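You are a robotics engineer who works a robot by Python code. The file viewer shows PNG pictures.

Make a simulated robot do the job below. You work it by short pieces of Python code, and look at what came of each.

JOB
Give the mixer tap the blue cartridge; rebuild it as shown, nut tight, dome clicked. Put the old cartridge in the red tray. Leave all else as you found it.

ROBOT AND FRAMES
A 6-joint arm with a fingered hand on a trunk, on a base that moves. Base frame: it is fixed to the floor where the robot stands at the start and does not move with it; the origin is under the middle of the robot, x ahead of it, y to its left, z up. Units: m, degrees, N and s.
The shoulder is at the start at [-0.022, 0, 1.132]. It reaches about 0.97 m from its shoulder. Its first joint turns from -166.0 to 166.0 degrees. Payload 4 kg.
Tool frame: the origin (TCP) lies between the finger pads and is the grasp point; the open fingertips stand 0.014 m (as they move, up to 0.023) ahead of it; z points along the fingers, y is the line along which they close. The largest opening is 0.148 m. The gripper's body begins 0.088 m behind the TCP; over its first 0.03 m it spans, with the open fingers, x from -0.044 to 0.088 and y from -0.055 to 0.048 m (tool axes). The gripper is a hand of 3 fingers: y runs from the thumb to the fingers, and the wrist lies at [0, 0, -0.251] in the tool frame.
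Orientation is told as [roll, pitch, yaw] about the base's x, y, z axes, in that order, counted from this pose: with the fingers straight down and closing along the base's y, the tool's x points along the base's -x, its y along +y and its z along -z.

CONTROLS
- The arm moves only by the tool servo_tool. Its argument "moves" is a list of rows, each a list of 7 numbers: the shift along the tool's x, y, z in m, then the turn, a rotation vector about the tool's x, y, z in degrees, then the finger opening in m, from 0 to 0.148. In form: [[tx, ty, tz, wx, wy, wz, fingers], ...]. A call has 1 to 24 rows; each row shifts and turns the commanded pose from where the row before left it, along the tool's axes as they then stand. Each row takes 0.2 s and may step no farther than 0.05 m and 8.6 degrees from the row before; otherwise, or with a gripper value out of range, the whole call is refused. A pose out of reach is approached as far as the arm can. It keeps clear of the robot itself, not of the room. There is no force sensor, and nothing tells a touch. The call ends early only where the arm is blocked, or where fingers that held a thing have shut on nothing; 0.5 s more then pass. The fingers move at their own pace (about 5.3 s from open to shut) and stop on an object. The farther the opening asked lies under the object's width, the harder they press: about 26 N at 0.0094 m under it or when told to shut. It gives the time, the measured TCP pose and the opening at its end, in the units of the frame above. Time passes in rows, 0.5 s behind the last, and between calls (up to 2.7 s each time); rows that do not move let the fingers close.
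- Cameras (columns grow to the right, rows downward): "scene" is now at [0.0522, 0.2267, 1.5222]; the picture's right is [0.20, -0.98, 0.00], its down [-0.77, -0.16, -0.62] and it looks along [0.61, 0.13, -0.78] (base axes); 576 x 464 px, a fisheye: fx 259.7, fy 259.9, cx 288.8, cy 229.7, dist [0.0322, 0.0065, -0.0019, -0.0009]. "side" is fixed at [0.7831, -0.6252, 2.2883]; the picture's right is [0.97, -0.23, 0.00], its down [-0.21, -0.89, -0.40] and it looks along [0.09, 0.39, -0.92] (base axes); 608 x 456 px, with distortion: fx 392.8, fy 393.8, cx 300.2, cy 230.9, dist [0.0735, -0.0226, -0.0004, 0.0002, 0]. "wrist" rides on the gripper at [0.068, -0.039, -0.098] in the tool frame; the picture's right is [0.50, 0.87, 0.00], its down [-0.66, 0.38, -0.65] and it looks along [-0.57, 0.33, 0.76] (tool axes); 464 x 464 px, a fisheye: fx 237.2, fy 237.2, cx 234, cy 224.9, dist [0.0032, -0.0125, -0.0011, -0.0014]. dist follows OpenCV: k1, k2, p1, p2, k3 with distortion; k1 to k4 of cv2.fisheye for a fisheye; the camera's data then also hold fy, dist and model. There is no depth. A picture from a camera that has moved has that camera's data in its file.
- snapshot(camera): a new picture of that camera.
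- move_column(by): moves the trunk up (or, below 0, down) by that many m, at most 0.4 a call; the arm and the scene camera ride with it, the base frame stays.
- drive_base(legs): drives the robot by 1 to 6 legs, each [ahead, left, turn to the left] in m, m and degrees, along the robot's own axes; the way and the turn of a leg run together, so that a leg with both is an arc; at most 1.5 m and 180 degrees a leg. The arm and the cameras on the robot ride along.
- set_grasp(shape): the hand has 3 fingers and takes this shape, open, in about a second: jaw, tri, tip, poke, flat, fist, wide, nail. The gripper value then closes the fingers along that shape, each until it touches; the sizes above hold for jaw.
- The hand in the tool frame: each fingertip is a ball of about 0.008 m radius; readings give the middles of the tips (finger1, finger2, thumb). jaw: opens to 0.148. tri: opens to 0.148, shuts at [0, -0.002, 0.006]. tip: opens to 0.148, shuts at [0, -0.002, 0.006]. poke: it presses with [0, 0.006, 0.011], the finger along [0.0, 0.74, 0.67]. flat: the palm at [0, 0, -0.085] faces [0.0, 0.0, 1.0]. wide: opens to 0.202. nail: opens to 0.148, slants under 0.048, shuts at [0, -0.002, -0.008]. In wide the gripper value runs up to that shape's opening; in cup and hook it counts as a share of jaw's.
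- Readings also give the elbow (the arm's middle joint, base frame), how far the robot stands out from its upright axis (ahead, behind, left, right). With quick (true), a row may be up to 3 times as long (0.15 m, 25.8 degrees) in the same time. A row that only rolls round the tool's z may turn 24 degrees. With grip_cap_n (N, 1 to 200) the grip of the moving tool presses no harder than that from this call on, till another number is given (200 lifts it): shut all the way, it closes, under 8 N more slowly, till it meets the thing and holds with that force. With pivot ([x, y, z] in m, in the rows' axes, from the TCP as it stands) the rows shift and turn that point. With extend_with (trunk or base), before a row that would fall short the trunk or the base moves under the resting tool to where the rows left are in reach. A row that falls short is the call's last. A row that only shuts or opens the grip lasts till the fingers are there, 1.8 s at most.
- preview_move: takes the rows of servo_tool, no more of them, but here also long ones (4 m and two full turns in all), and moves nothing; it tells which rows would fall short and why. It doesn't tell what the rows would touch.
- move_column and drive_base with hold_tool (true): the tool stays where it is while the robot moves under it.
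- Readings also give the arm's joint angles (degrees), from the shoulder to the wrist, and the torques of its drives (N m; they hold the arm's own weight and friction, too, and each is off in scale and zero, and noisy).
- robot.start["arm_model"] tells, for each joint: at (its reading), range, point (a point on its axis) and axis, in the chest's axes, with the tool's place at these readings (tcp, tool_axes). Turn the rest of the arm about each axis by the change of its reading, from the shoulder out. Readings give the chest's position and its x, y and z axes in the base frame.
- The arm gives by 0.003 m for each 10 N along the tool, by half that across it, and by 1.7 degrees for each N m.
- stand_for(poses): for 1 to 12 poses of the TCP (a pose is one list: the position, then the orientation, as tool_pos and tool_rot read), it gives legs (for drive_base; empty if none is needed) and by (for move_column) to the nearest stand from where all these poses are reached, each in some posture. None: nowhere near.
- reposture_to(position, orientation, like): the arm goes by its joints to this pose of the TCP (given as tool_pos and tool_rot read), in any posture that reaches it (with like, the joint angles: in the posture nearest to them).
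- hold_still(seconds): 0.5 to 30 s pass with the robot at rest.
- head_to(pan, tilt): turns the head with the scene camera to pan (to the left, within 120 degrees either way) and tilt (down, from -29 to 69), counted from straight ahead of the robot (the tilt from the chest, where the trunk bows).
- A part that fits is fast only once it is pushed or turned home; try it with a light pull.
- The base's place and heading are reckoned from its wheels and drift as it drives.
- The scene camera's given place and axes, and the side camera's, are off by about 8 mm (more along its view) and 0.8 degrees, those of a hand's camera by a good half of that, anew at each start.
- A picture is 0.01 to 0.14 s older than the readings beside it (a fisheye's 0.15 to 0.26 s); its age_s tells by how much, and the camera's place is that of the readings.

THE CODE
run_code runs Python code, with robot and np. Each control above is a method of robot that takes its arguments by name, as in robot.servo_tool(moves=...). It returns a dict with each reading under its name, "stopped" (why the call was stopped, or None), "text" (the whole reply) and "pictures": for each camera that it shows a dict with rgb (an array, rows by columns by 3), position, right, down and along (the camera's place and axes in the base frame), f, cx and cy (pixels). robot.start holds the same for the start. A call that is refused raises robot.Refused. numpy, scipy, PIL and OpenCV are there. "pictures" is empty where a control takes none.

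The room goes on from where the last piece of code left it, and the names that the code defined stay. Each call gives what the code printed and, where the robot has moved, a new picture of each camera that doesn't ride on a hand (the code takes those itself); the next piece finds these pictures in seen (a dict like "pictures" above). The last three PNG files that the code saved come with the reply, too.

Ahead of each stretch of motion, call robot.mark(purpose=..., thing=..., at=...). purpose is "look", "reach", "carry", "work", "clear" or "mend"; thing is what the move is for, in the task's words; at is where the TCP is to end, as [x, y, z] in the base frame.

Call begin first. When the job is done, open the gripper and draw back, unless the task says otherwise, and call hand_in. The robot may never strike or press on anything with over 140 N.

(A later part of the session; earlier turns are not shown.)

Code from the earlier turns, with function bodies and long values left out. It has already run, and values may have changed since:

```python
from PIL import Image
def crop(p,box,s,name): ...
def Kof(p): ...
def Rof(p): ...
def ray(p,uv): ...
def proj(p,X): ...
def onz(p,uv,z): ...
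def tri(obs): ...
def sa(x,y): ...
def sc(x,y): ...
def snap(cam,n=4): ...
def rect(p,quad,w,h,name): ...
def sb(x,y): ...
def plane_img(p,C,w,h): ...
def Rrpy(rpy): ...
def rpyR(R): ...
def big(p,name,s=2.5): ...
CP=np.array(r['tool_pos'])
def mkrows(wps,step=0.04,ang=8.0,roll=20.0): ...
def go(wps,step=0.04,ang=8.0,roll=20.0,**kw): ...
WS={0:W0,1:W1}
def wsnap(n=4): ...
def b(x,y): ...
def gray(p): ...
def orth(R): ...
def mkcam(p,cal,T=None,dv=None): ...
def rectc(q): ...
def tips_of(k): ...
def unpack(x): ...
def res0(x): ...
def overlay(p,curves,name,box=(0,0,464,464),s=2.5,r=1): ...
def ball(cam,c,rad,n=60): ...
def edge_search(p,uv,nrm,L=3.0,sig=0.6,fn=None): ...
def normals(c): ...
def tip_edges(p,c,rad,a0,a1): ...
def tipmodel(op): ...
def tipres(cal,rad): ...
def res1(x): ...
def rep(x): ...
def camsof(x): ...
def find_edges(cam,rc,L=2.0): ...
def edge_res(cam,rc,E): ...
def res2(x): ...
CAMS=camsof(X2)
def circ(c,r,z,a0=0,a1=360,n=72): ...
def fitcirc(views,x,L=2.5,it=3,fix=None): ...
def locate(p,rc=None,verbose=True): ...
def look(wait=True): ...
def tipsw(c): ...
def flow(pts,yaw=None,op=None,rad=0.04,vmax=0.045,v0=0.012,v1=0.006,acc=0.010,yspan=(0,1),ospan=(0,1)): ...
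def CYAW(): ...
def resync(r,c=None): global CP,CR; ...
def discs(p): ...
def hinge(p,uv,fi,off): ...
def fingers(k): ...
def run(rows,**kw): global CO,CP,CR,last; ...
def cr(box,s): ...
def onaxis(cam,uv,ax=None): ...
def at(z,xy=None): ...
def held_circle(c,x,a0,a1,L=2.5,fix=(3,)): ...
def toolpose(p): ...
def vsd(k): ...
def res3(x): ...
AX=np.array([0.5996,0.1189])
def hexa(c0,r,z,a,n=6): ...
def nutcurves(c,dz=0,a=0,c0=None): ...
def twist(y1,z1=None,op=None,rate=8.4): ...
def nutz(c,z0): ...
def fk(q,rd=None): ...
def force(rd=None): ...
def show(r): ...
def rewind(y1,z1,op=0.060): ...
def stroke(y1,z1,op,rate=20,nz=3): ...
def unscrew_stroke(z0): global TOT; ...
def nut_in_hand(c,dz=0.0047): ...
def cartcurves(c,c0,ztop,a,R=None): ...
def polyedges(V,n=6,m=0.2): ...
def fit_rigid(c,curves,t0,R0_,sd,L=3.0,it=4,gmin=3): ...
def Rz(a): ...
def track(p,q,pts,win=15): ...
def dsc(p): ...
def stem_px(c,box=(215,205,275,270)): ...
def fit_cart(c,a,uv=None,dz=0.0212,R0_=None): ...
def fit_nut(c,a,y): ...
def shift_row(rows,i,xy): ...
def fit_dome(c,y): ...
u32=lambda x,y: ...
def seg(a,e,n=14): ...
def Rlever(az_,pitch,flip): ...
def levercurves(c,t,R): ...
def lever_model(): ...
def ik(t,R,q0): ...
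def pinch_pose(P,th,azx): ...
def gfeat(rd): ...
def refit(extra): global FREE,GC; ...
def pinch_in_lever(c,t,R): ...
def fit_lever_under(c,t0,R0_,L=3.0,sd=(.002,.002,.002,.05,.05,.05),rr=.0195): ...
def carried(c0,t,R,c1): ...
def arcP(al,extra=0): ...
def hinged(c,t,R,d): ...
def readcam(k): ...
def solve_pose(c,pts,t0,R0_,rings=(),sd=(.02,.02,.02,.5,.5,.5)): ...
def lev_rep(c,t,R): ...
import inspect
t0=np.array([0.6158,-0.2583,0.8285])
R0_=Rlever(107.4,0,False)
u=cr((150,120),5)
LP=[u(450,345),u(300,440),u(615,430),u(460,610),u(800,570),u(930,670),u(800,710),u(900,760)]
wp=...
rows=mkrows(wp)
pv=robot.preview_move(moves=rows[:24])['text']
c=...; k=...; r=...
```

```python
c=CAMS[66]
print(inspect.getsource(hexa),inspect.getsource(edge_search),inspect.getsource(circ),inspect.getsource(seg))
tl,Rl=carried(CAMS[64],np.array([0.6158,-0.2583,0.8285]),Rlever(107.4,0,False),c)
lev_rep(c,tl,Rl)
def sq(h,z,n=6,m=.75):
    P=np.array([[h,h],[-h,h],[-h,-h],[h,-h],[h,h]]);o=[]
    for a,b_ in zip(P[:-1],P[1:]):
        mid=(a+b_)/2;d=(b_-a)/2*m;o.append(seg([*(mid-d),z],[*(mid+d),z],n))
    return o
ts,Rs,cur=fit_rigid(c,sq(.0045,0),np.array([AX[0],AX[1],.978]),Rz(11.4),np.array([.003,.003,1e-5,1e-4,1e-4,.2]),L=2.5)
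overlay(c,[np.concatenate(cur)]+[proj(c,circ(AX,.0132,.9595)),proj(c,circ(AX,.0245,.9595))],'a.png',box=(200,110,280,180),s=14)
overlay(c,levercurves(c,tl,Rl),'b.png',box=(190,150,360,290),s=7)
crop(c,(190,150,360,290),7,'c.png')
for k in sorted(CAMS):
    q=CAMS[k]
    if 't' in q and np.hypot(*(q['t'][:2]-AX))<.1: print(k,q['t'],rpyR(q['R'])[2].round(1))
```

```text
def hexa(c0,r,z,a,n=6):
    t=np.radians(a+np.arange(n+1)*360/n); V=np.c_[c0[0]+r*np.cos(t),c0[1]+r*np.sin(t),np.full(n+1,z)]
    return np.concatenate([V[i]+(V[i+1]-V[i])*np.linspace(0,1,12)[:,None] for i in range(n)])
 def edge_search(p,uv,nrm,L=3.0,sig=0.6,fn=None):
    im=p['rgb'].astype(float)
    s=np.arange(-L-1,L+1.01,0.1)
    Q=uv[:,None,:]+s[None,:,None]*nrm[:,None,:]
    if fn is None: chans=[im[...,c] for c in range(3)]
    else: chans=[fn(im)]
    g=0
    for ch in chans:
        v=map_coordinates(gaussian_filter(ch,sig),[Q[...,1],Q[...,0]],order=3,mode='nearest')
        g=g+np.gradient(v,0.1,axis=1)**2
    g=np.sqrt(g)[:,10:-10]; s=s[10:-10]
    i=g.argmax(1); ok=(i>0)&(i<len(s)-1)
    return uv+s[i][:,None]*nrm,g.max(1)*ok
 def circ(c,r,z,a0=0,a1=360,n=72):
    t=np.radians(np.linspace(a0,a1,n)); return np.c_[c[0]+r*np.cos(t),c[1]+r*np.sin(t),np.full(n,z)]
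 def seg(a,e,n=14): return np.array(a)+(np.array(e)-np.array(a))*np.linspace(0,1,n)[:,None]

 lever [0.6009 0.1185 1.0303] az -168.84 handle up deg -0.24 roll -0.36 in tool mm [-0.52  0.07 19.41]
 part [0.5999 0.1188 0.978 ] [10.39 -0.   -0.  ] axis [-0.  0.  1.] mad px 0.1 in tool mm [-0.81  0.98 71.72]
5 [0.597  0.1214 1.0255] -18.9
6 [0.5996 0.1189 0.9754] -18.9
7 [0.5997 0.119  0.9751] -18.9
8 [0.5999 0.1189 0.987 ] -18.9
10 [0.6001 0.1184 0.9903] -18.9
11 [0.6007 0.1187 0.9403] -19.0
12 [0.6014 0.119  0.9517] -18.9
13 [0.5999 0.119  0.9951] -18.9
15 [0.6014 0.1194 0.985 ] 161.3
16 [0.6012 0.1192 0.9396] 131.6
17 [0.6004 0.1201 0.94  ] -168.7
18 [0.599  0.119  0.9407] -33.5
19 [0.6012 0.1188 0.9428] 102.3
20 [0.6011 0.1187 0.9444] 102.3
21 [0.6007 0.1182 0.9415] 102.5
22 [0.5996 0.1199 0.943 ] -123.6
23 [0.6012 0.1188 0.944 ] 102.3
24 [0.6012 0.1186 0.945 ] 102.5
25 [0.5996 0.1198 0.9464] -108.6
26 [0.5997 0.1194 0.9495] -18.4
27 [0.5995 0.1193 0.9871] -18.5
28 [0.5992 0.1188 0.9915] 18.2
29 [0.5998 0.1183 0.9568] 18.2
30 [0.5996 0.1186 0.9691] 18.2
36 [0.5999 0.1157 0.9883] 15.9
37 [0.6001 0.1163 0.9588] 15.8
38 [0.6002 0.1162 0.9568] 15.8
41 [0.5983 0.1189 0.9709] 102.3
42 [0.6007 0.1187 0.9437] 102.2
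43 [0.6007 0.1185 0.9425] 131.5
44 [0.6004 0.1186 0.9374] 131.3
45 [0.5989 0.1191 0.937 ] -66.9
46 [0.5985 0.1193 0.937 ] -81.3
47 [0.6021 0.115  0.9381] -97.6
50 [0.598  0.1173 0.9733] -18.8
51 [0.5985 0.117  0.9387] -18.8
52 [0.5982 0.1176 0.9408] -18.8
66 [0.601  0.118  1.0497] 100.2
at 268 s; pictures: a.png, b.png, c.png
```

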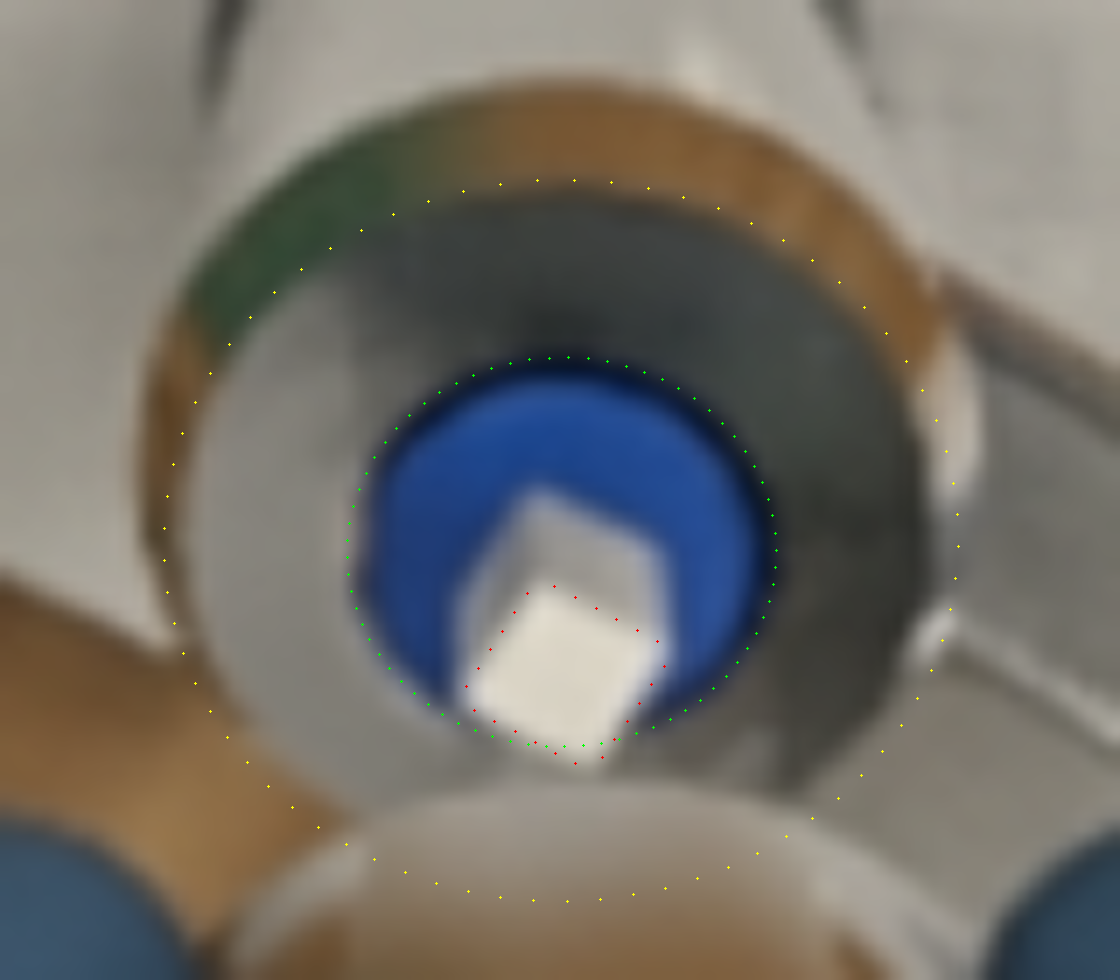

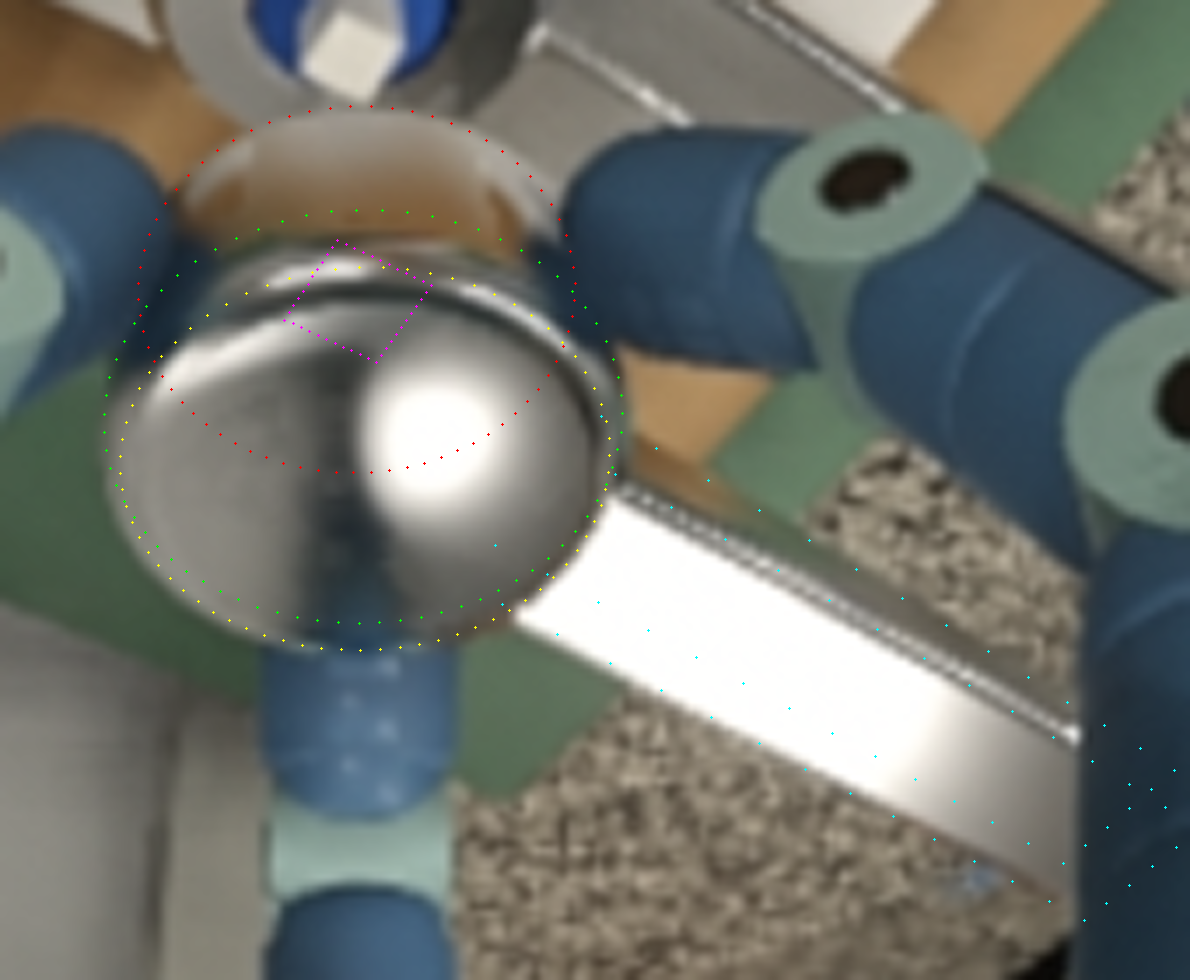

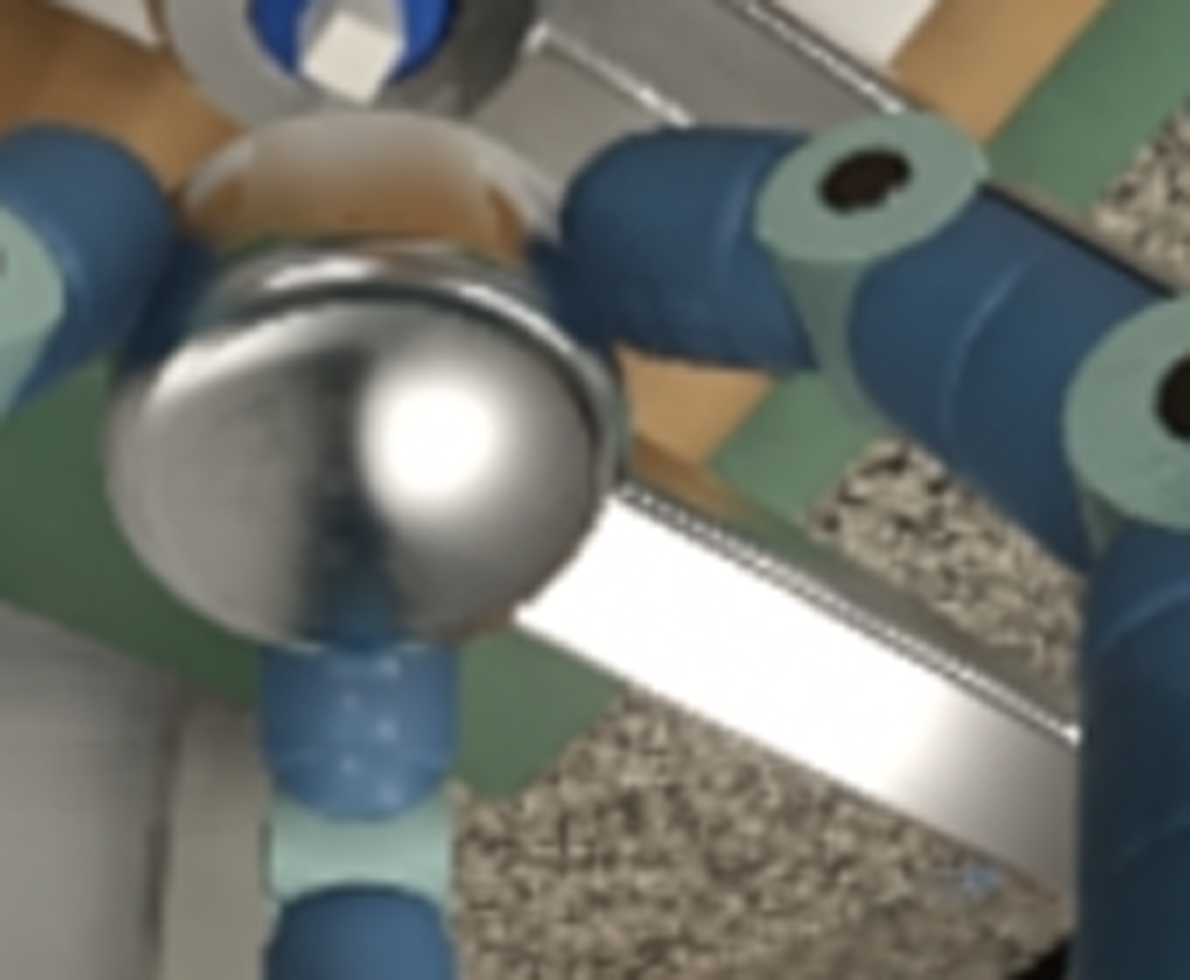

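```python
ims=[]
for k in (44,45,46,47,51,52,66,12,16,17,18,19):
    q=CAMS[k]; print(k,end='')
    t_,R_,cur=fit_rigid(q,sq(.0045,0,8),np.array([AX[0],AX[1],.978]),Rz(11.4),np.array([.003,.003,1e-5,1e-4,1e-4,.2]),L=3.0)
    m=proj(q,t_).round().astype(int)
    ims.append(overlay(q,[np.concatenate(cur)],'a.png',box=(m[0]-25,m[1]-30,m[0]+25,m[1]+20),s=6))
Image.fromarray(np.vstack([np.hstack(ims[i:i+4]) for i in (0,4,8)])).save('a.png')
# hub outline
c=CAMS[66]
azc=np.degrees(np.arctan2(*(c['position']-c['t'])[[1,0]]));print('cam az',azc)
xb=held_circle(c,[tl[0],tl[1],tl[2],.019],azc-45,azc+45,fix=(2,3))
xb=held_circle(c,[tl[0],tl[1],tl[2],.019],azc-55,azc+55,fix=(2,))
```

```text
44 part [0.6003 0.1186 0.978 ] [13.02 -0.    0.  ] axis [-0. -0.  1.] mad px 0.12 in tool mm [ -0.24  -0.05 -40.64]
45 part [0.5985 0.1198 0.978 ] [13.68 -0.    0.  ] axis [-0. -0.  1.] mad px 0.24 in tool mm [  0.91  -0.11 -40.99]
46 part [0.599 0.12  0.978] [11.27  0.    0.  ] axis [ 0. -0.  1.] mad px 0.26 in tool mm [  0.64   0.45 -41.01]
47 part [0.5995 0.1199 0.978 ] [10.65  0.    0.  ] axis [ 0. -0.  1.] mad px 0.29 in tool mm [  4.6   -3.35 -39.88]
51 part [0.5991 0.119  0.978 ] [11.98 -0.    0.  ] axis [-0. -0.  1.] mad px 0.1 in tool mm [  0.22   2.4  -39.27]
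52 part [0.5994 0.1194 0.978 ] [12.15  0.    0.  ] axis [ 0. -0.  1.] mad px 0.1 in tool mm [ -0.32   2.18 -37.22]
66 part [0.5999 0.1188 0.978 ] [10.16 -0.   -0.  ] axis [-0.  0.  1.] mad px 0.11 in tool mm [-0.81  0.97 71.72]
12 part [0.5994 0.119  0.978 ] [11.33  0.   -0.  ] axis [0. 0. 1.] mad px 0.1 in tool mm [  1.76  -0.58 -26.26]
16 part [0.6007 0.1182 0.978 ] [12.29 -0.    0.  ] axis [-0. -0.  1.] mad px 0.1 in tool mm [  0.18   1.07 -38.45]
17 part [0.6002 0.119  0.978 ] [10.2 -0.   0. ] axis [-0. -0.  1.] mad px 0.42 in tool mm [ -0.4    1.   -37.99]
18 part [0.5994 0.1192 0.978 ] [12.69  0.    0.  ] axis [ 0. -0.  1.] mad px 0.34 in tool mm [ -0.26   0.23 -37.33]
19 part [0.6006 0.1181 0.978 ] [10.85 -0.   -0.  ] axis [-0.  0.  1.] mad px 0.1 in tool mm [  0.57   0.77 -35.22]
cam az -46.75008386386928
circle [0.6004 0.1181 1.0303 0.019 ] mad mm 0.15 15
   in tool mm [-0.19  0.56 19.41]
circle [0.599  0.1195 1.0303 0.0208] mad mm 0.14 16
   in tool mm [-1.81  1.74 19.42]
at 268 s; pictures: a.png
```

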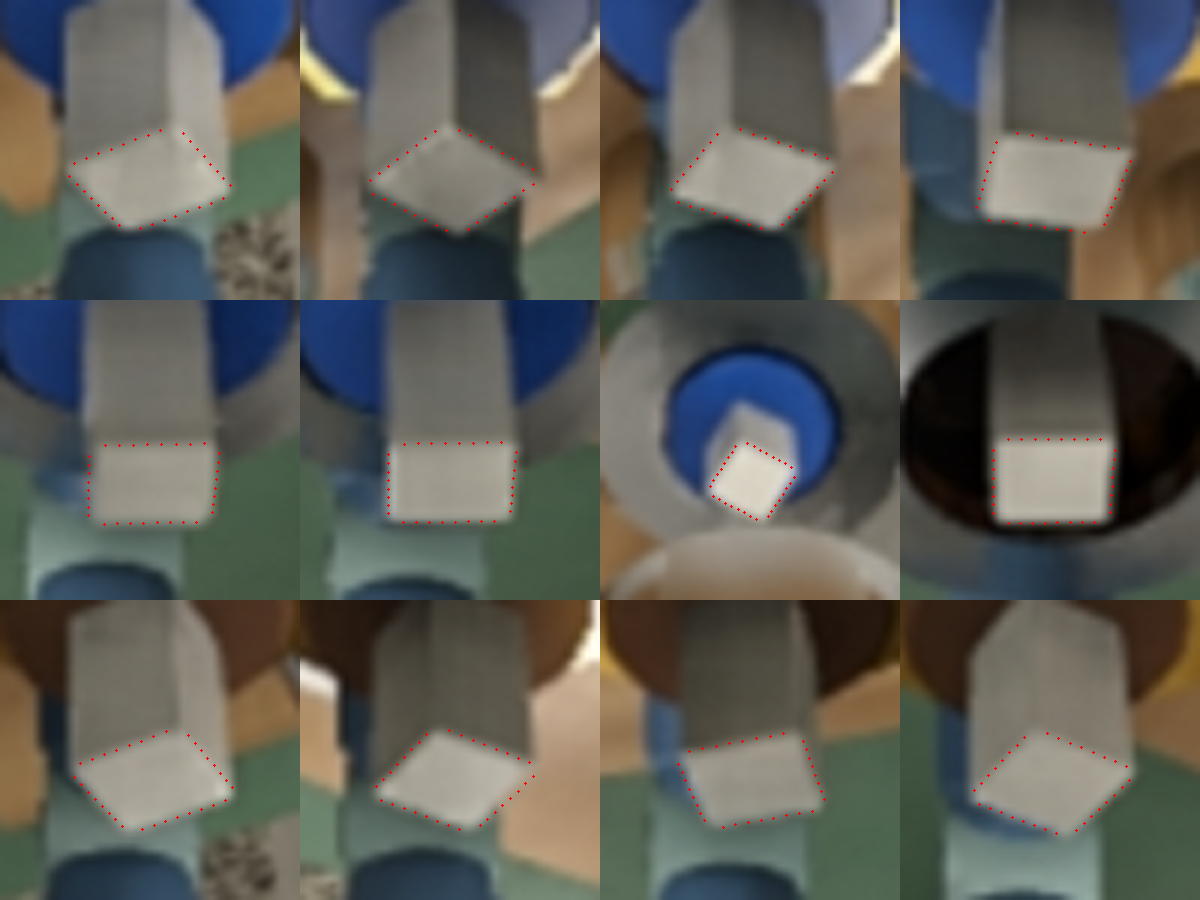

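```python
robot.mark(purpose='carry',thing='lever',at=[0.5985,0.1203,1.001])
LXY=np.array([0.5985,0.1203])
r=go(flow([at(1.001,LXY)],yaw=101.1,vmax=.015,v0=.006,v1=.003,acc=.004))
c=look(); k=max(WS)
TL=np.array([-0.0004,0.0004,0.0194]); RL=CAMS[66]['R'].T@Rl
def levnow(c):
    t=c['t']+c['R']@TL;R=c['R']@RL;lev_rep(c,t,R);return t,R
t_,R_=levnow(c)
overlay(c,levercurves(c,t_,R_)+[proj(c,circ(AX,.0232,.9595))],'b.png',box=(190,120,360,290),s=7)
crop(c,(190,120,360,290),7,'c.png')
```

```text
t 270.1 [0.5981, 0.1207, 1.0015] [0.0, 0.0, 101.1] open 0.037 tip r [26.6 25.8 25.5] z [6.6 6.4 5.7] q [-24.6, 27.6, 0.0, 91.0, -3.7, 54.9, -164.5] tq [-2.54, -14.98, -0.08, -7.89, 0.01, -0.06, -0.14]
   force on hand [-0.1 -0.3 -1.1] Mz_tool 0.05 in tool [0.3 0.2 1.1]
 cmd [0.5985 0.1203 1.001 ] [  0.    0.  101.1] meas-cmd mm [-0.4  0.4  0.5]
t 270.6 [0.5981, 0.1208, 1.0017] [0.0, 0.0, 101.1] open 0.037 tip r [26.6 25.8 25.5] z [6.6 6.4 5.7] q [-24.6, 27.6, 0.0, 91.0, -3.7, 54.9, -164.5] tq [-1.78, -14.69, 0.28, -8.2, -0.06, 0.0, -0.13]
   force on hand [-0.2  0.2 -1. ] Mz_tool 0.02 in tool [-0.3  0.2  1. ]
 wrist 67 cam in tool [ 0.0673 -0.04   -0.0975] cam in cmd [ 0.0667 -0.0397 -0.0982]
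 seen tool [0.5995 0.119  1.001 ] [ -0.05  -0.07 101.19] minus cmd mm [ 0.98 -1.3   0.05] | camread-cmd [-0.   0.7  0.6] rms px 0.15 231
 lever [0.599  0.1193 0.9816] az -167.85 handle up deg -0.28 roll -0.31 in tool mm [-0.4  0.4 19.4]
at 271 s; pictures: scene, side, b.png, c.png
```

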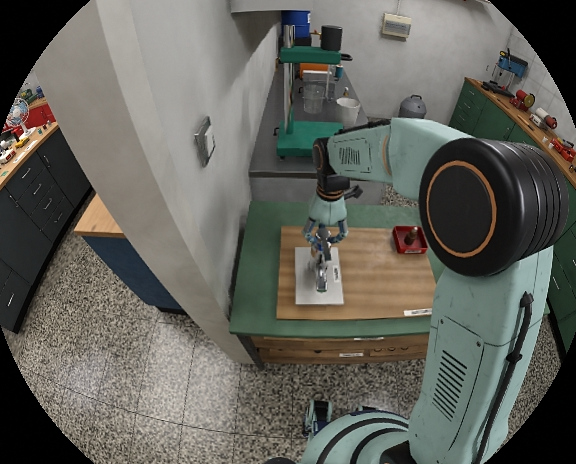

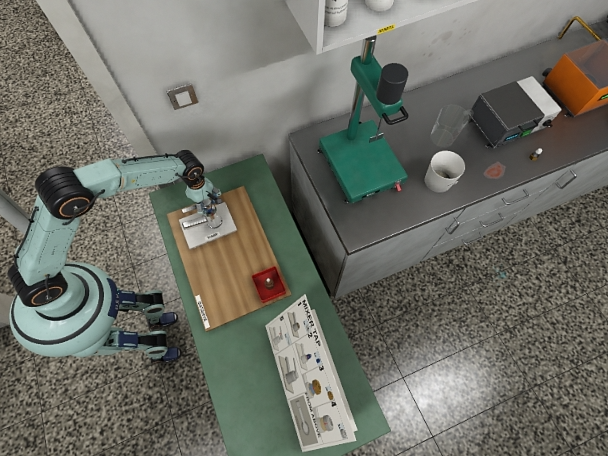

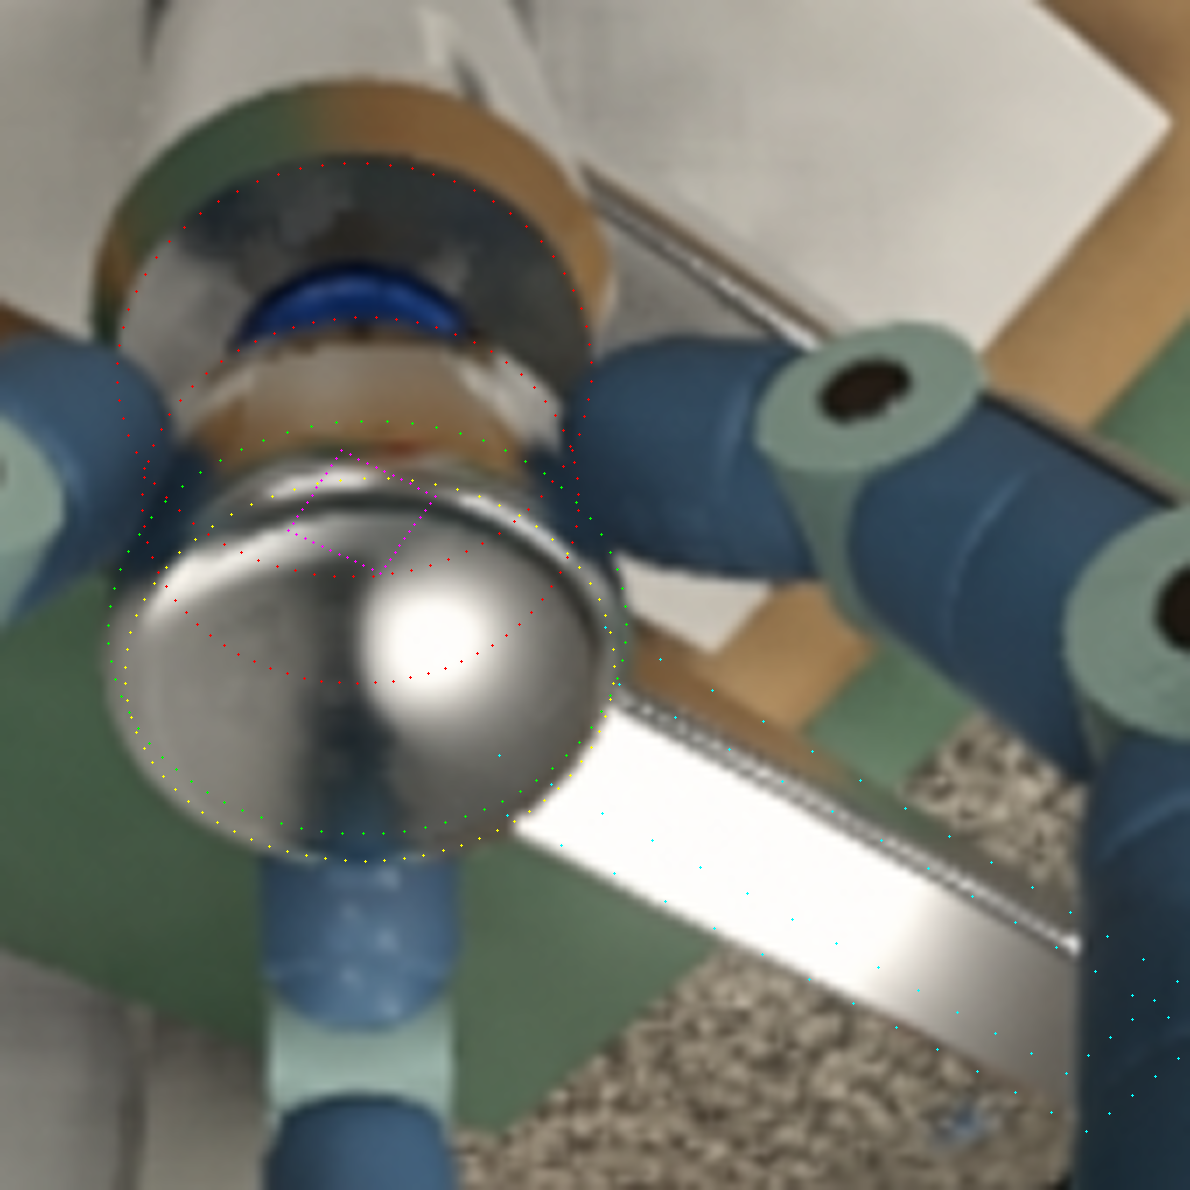

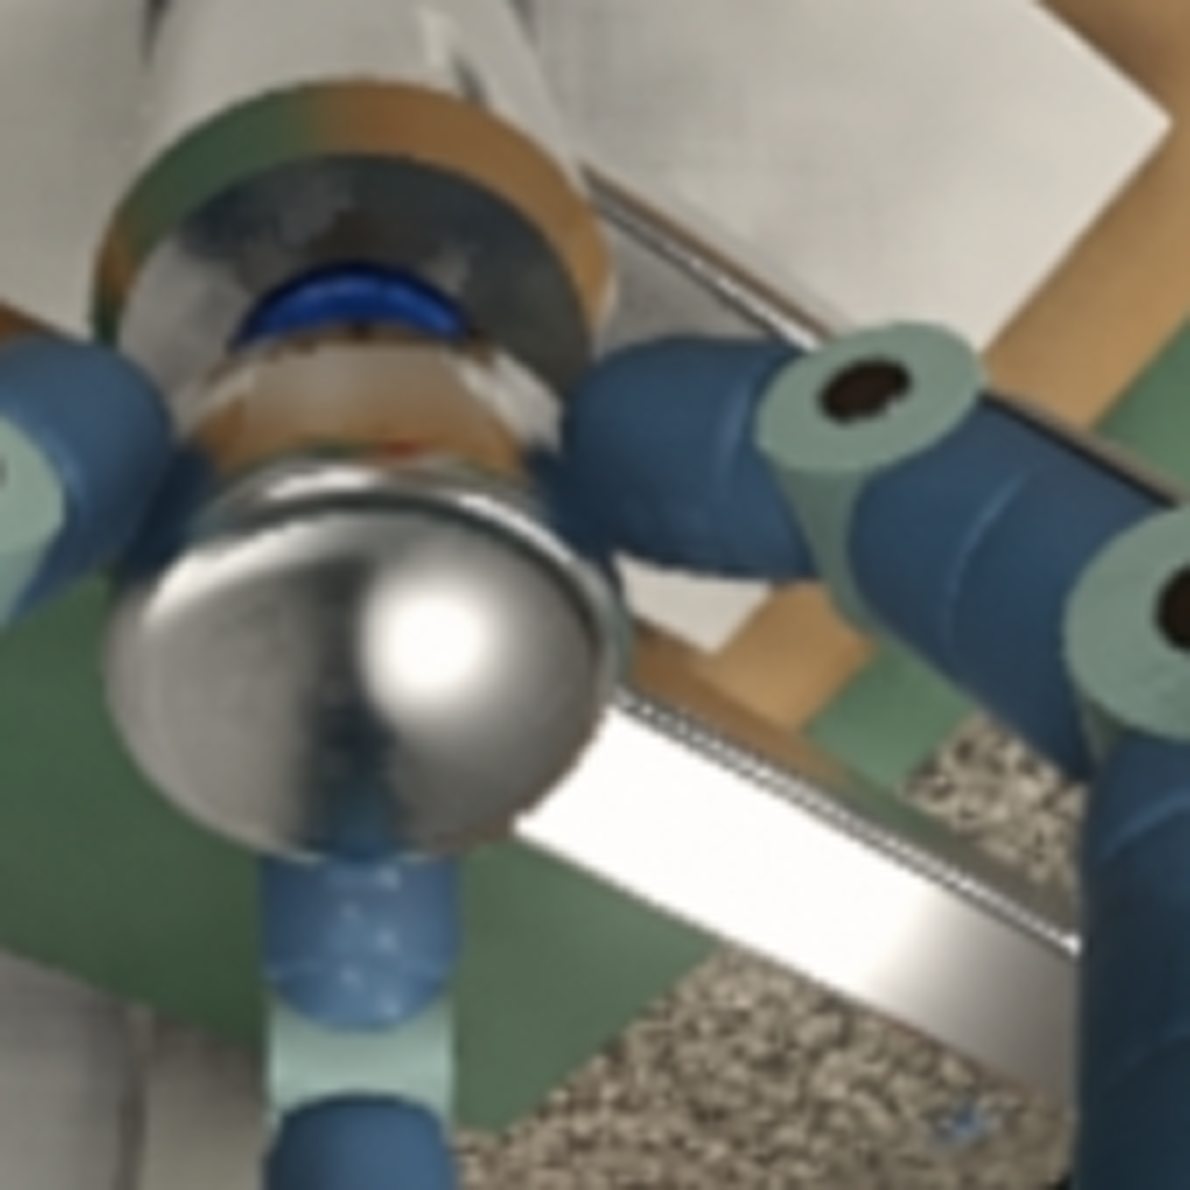

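```python
LXY=np.array([0.5992,0.1199])
robot.mark(purpose='carry',thing='lever',at=at(0.980,LXY))
r=go([(at(0.9995,LXY),100.9,None),(at(0.9985,LXY),None,None),(at(0.9925,LXY),None,None,.0015)])
c=look(); k=max(WS)
t_,R_=levnow(c)
overlay(c,levercurves(c,t_,R_)+[proj(c,circ(AX,.0232,.9595))],'b.png',box=(190,120,360,290),s=7)
```

```text
t 272.1 [0.5995, 0.1198, 0.9928] [0.0, 0.0, 101.1] open 0.037 tip r [26.6 25.8 25.5] z [6.6 6.4 5.7] q [-24.5, 28.3, 0.0, 91.3, -3.7, 53.9, -164.6] tq [-2.09, -14.91, 0.51, -8.07, 0.01, -0.07, -0.06]
   force on hand [-0.4 -0.1 -1. ] Mz_tool -0.04 in tool [0.  0.4 1. ]
 cmd [0.5992 0.1199 0.9925] [  0.    0.  100.9] meas-cmd mm [ 0.3 -0.1  0.3]
t 272.6 [0.5995, 0.1197, 0.9928] [0.0, 0.0, 101.1] open 0.037 tip r [26.6 25.8 25.5] z [6.6 6.4 5.7] q [-24.5, 28.3, 0.0, 91.3, -3.7, 53.8, -164.6] tq [-2.23, -14.51, 0.18, -8.0, -0.02, -0.22, -0.15]
   force on hand [-0.8 -0.5 -0.1] Mz_tool 0.05 in tool [0.3 0.9 0.1]
 wrist 68 cam in tool [ 0.067  -0.0396 -0.0975] cam in cmd [ 0.0671 -0.0401 -0.0978]
 seen tool [0.6003 0.1186 0.9924] [ -0.05  -0.05 101.2 ] minus cmd mm [ 1.12 -1.28 -0.07] | camread-cmd [0.5 0.2 0.2] rms px 0.12 225
 lever [0.5999 0.119  0.973 ] az -167.84 handle up deg -0.27 roll -0.28 in tool mm [-0.4  0.4 19.4]
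at 273 s; pictures: scene, side, b.png
```

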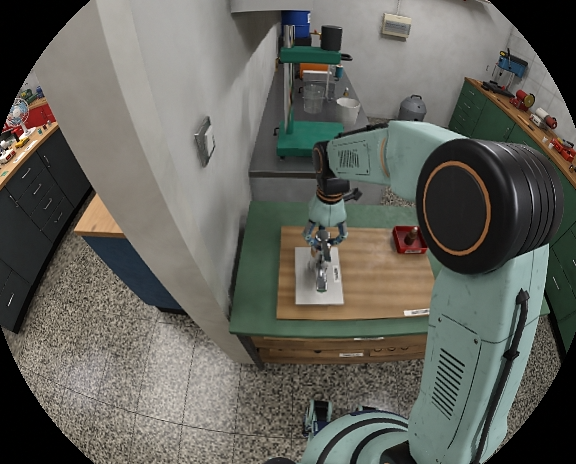

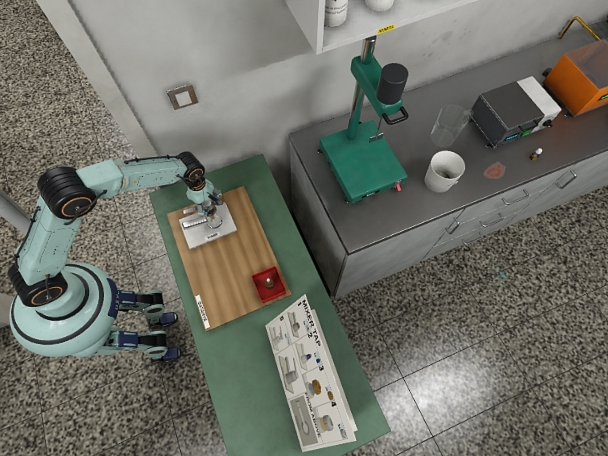

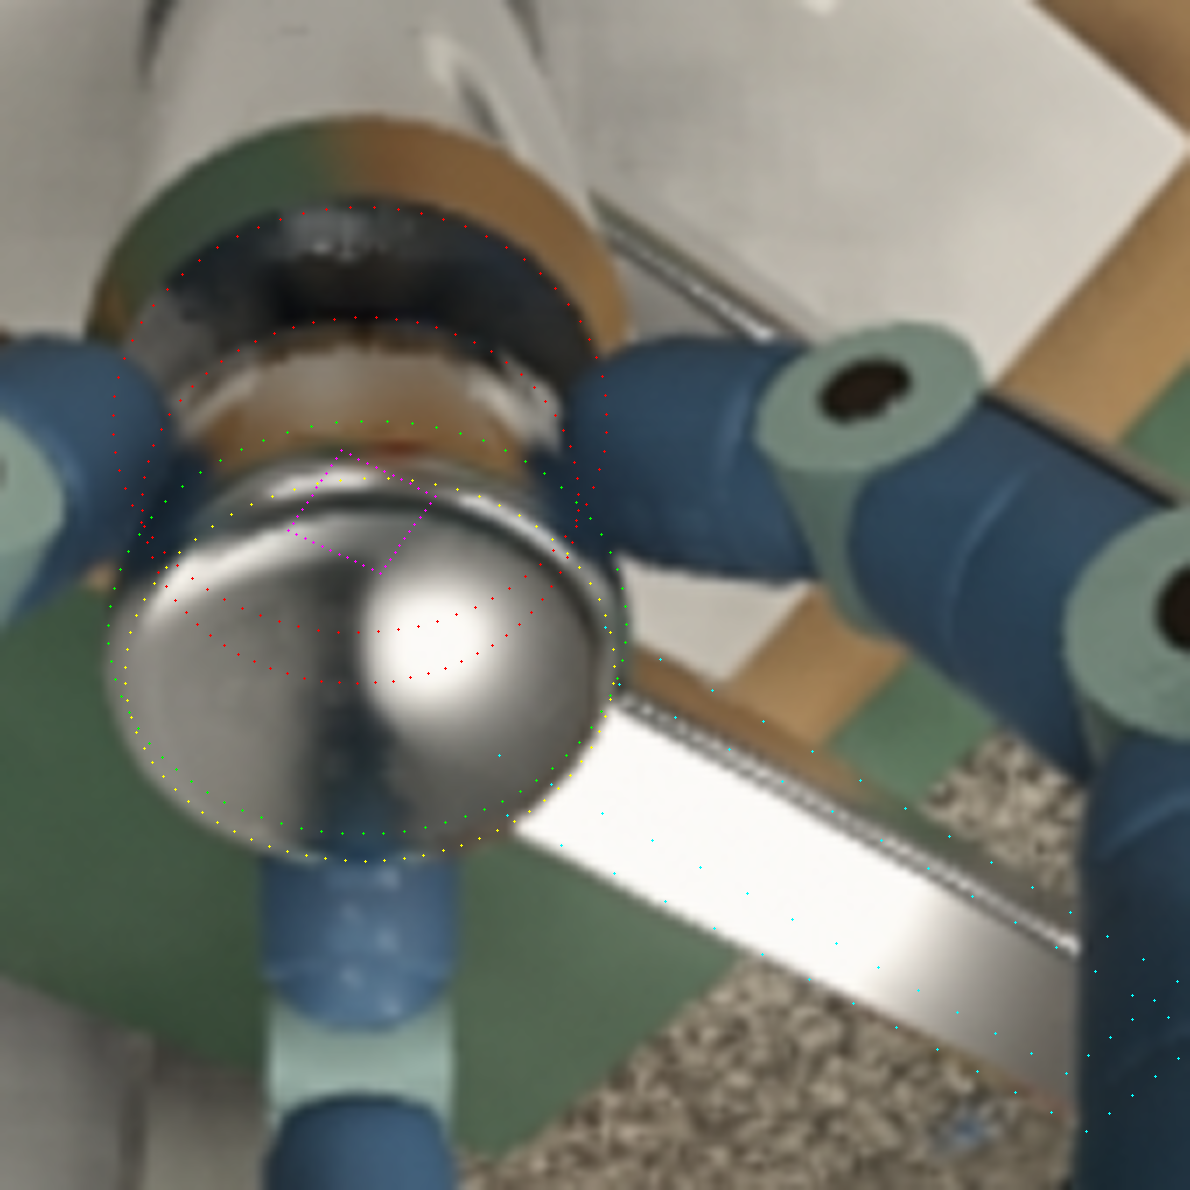

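```python
robot.mark(purpose='work',thing='lever',at=at(0.977,LXY))
r=go([(at(0.977,LXY),None,None,.0025)],grip_cap_n=10)
c=look(); k=max(WS)
t_,R_=levnow(c)
overlay(c,levercurves(c,t_,R_)+[proj(c,circ(AX,.0232,.9595))],'b.png',box=(190,120,360,290),s=7)
```

```text
t 274.3 [0.5988, 0.1204, 0.9799] [-0.1, 0.0, 101.1] open 0.037 tip r [25.6 25.8 25.5] z [5.1 6.4 5.7] q [-24.4, 29.4, 0.0, 91.8, -3.8, 52.1, -164.6] tq [-1.52, -12.32, -0.03, -6.27, 0.0, -0.28, -0.11]
   force on hand [-1.1 -0.3  4.6] Mz_tool -0.01 in tool [ 0.1  1.1 -4.6]
 cmd [0.5992 0.1199 0.977 ] [  0.    0.  100.9] meas-cmd mm [-0.4  0.5  2.9]
t 274.8 [0.5987, 0.1204, 0.9799] [-0.1, 0.0, 101.1] open 0.037 tip r [25.6 25.8 25.5] z [5.1 6.4 5.7] q [-24.4, 29.4, 0.0, 91.8, -3.8, 52.1, -164.6] tq [-2.07, -12.85, 0.55, -6.55, -0.02, -0.17, -0.08]
   force on hand [-0.7 -0.2  3.3] Mz_tool -0.02 in tool [ 0.1  0.7 -3.3]
 wrist 69 cam in tool [ 0.0684 -0.0414 -0.0971] cam in cmd [ 0.0677 -0.041  -0.1001]
 seen tool [0.6007 0.1187 0.9791] [ -0.14  -0.14 101.18] minus cmd mm [ 1.46 -1.19  2.08] | camread-cmd [0.7 0.4 2.6] rms px 0.18 209
 lever [0.6002 0.1191 0.9597] az -167.86 handle up deg -0.36 roll -0.37 in tool mm [-0.4  0.4 19.4]
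at 275 s; pictures: scene, side, b.png
```

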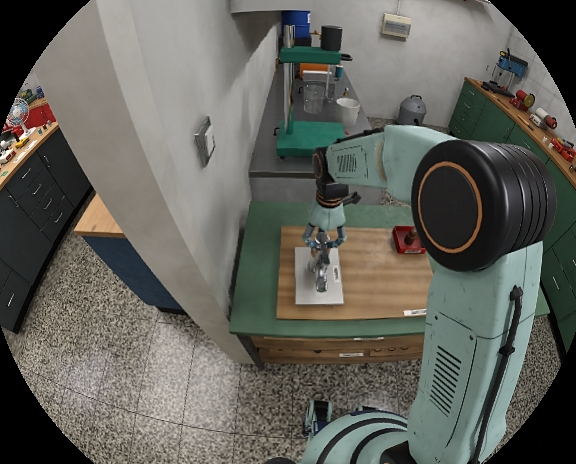

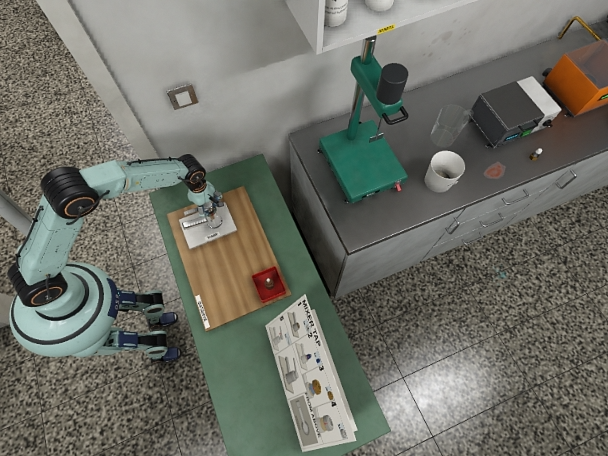

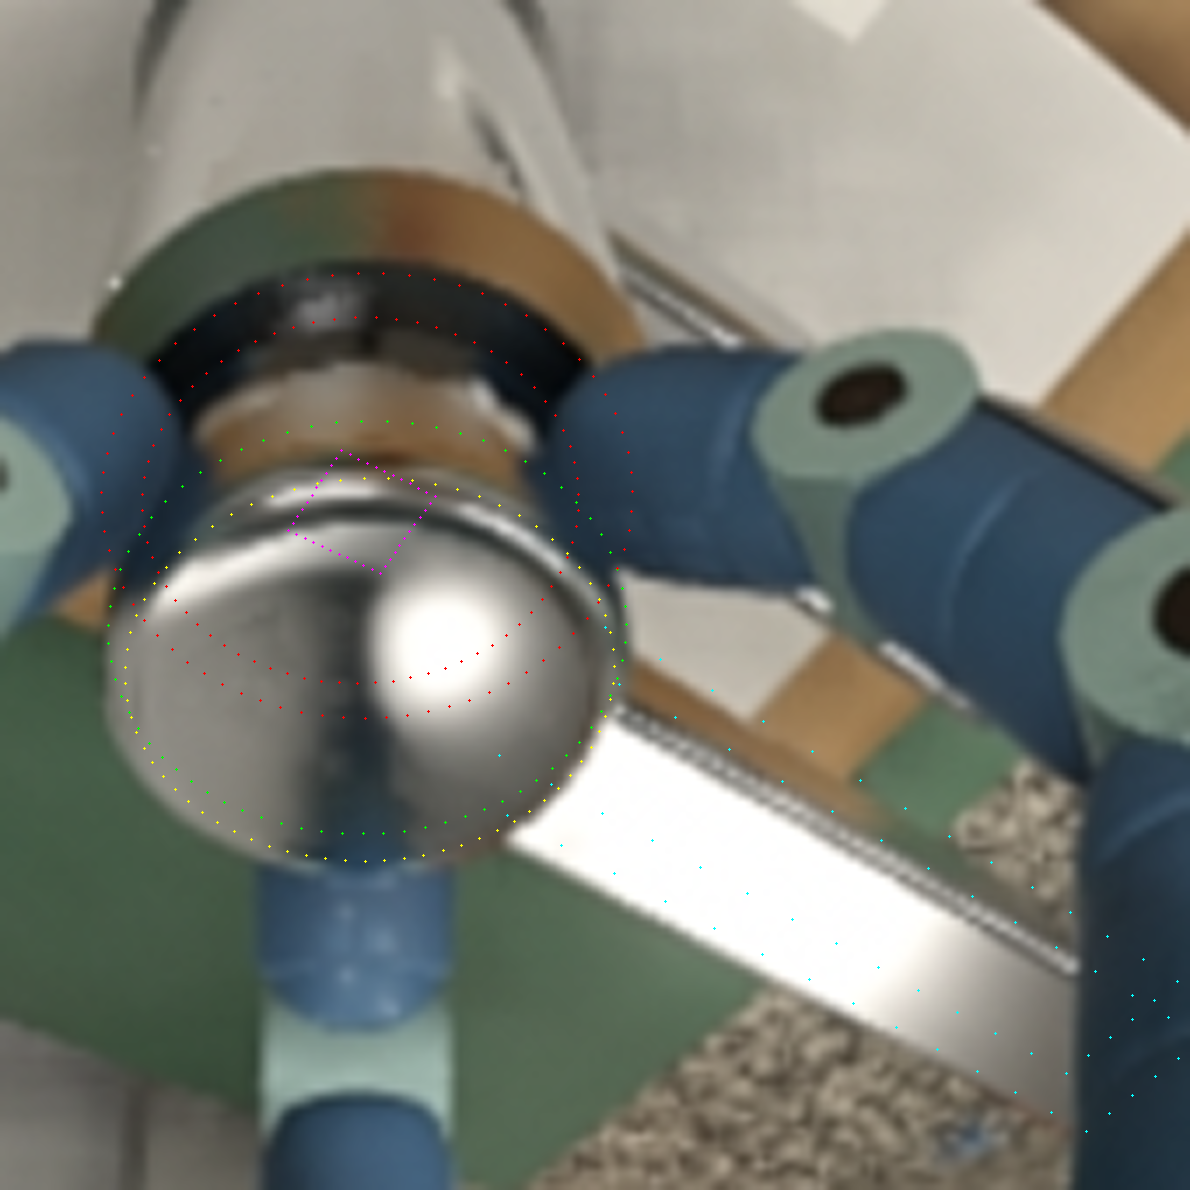

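```python
def hubz(c,z0=.9605,show_=None):
    az=np.degrees(np.arctan2(*(c['position'][:2]-AX)[[1,0]]))
    cur=[circ((0,0),.0188,.0238,az+115,az+152,8),circ((0,0),.0188,.0238,az+208,az+218,4),circ((0,0),.0188,.0238,az+170,az+190,4)]
    t,R,P=fit_rigid(c,cur,np.array([AX[0],AX[1],z0]),np.eye(3),np.array([1e-5,1e-5,.01,1e-4,1e-4,1e-4]),L=3)
    return t,P
for k in (6,7,69):
    print(k,end='');t_,P=hubz(CAMS[k],.961)
r=go([(at(0.970,LXY),None,None,.0015)])
c=look(); k=max(WS)
t_,P=hubz(c,.961)
overlay(c,levercurves(c,np.array([AX[0],AX[1],.9605]),Rlever(191.5,0,False))+[proj(c,circ(AX,.0232,.9595))],'b.png',box=(190,120,360,290),s=7)
```

```text
6 part [0.5996 0.1189 0.9602] [-0. -0. -0.] axis [-0.  0.  1.] mad px 0.28 in tool mm [ 0.07 -0.03 15.21]
7 part [0.5996 0.1189 0.962 ] [ 0. -0. -0.] axis [-0.  0.  1.] mad px 0.63 in tool mm [ 0.06 -0.13 13.04]
69 part [0.5996 0.1189 0.9614] [ 0.  0. -0.] axis [0. 0. 1.] mad px 0.3 in tool mm [-0.35  1.04 17.66]
t 276.1 [0.5989, 0.1197, 0.977] [-0.3, -0.1, 101.3] open 0.0403 tip r [25.6 26.4 25.5] z [5.1 4.1 4.9] q [-24.4, 29.7, 0.0, 91.9, -3.8, 51.7, -164.6] tq [0.14, -7.97, 0.71, -3.16, -0.13, -0.05, -0.15]
   force on hand [-0.7  1.  12.8] Mz_tool -0.01 in tool [ -1.1   0.4 -12.8]
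 cmd [0.5992 0.1199 0.97  ] [  0.    0.  100.9] meas-cmd mm [-0.3 -0.2  7. ]
t 276.6 [0.5987, 0.1198, 0.9766] [-0.3, -0.1, 101.3] open 0.0405 tip r [25.6 26.1 25.5] z [5.1 4.  4.9] q [-24.4, 29.6, 0.0, 92.0, -3.8, 51.5, -164.5] tq [-1.37, -8.76, 0.54, -1.55, -0.12, 0.1, -0.08]
   force on hand [ 0.3  0.9 12.2] Mz_tool -0.02 in tool [ -0.9  -0.6 -12.2]
 wrist 70 cam in tool [ 0.0669 -0.0404 -0.0963] cam in cmd [ 0.0667 -0.0399 -0.103 ]
 seen tool [0.601  0.1191 0.9767] [ -0.36  -0.08 101.22] minus cmd mm [ 1.77 -0.84  6.69] | camread-cmd [0.2 0.6 5.9] rms px 0.13 208
 part [0.5996 0.1189 0.9616] [ 0.  0. -0.] axis [0. 0. 1.] mad px 0.27 in tool mm [-0.09  1.47 15.09]
at 277 s; pictures: scene, side, b.png
```

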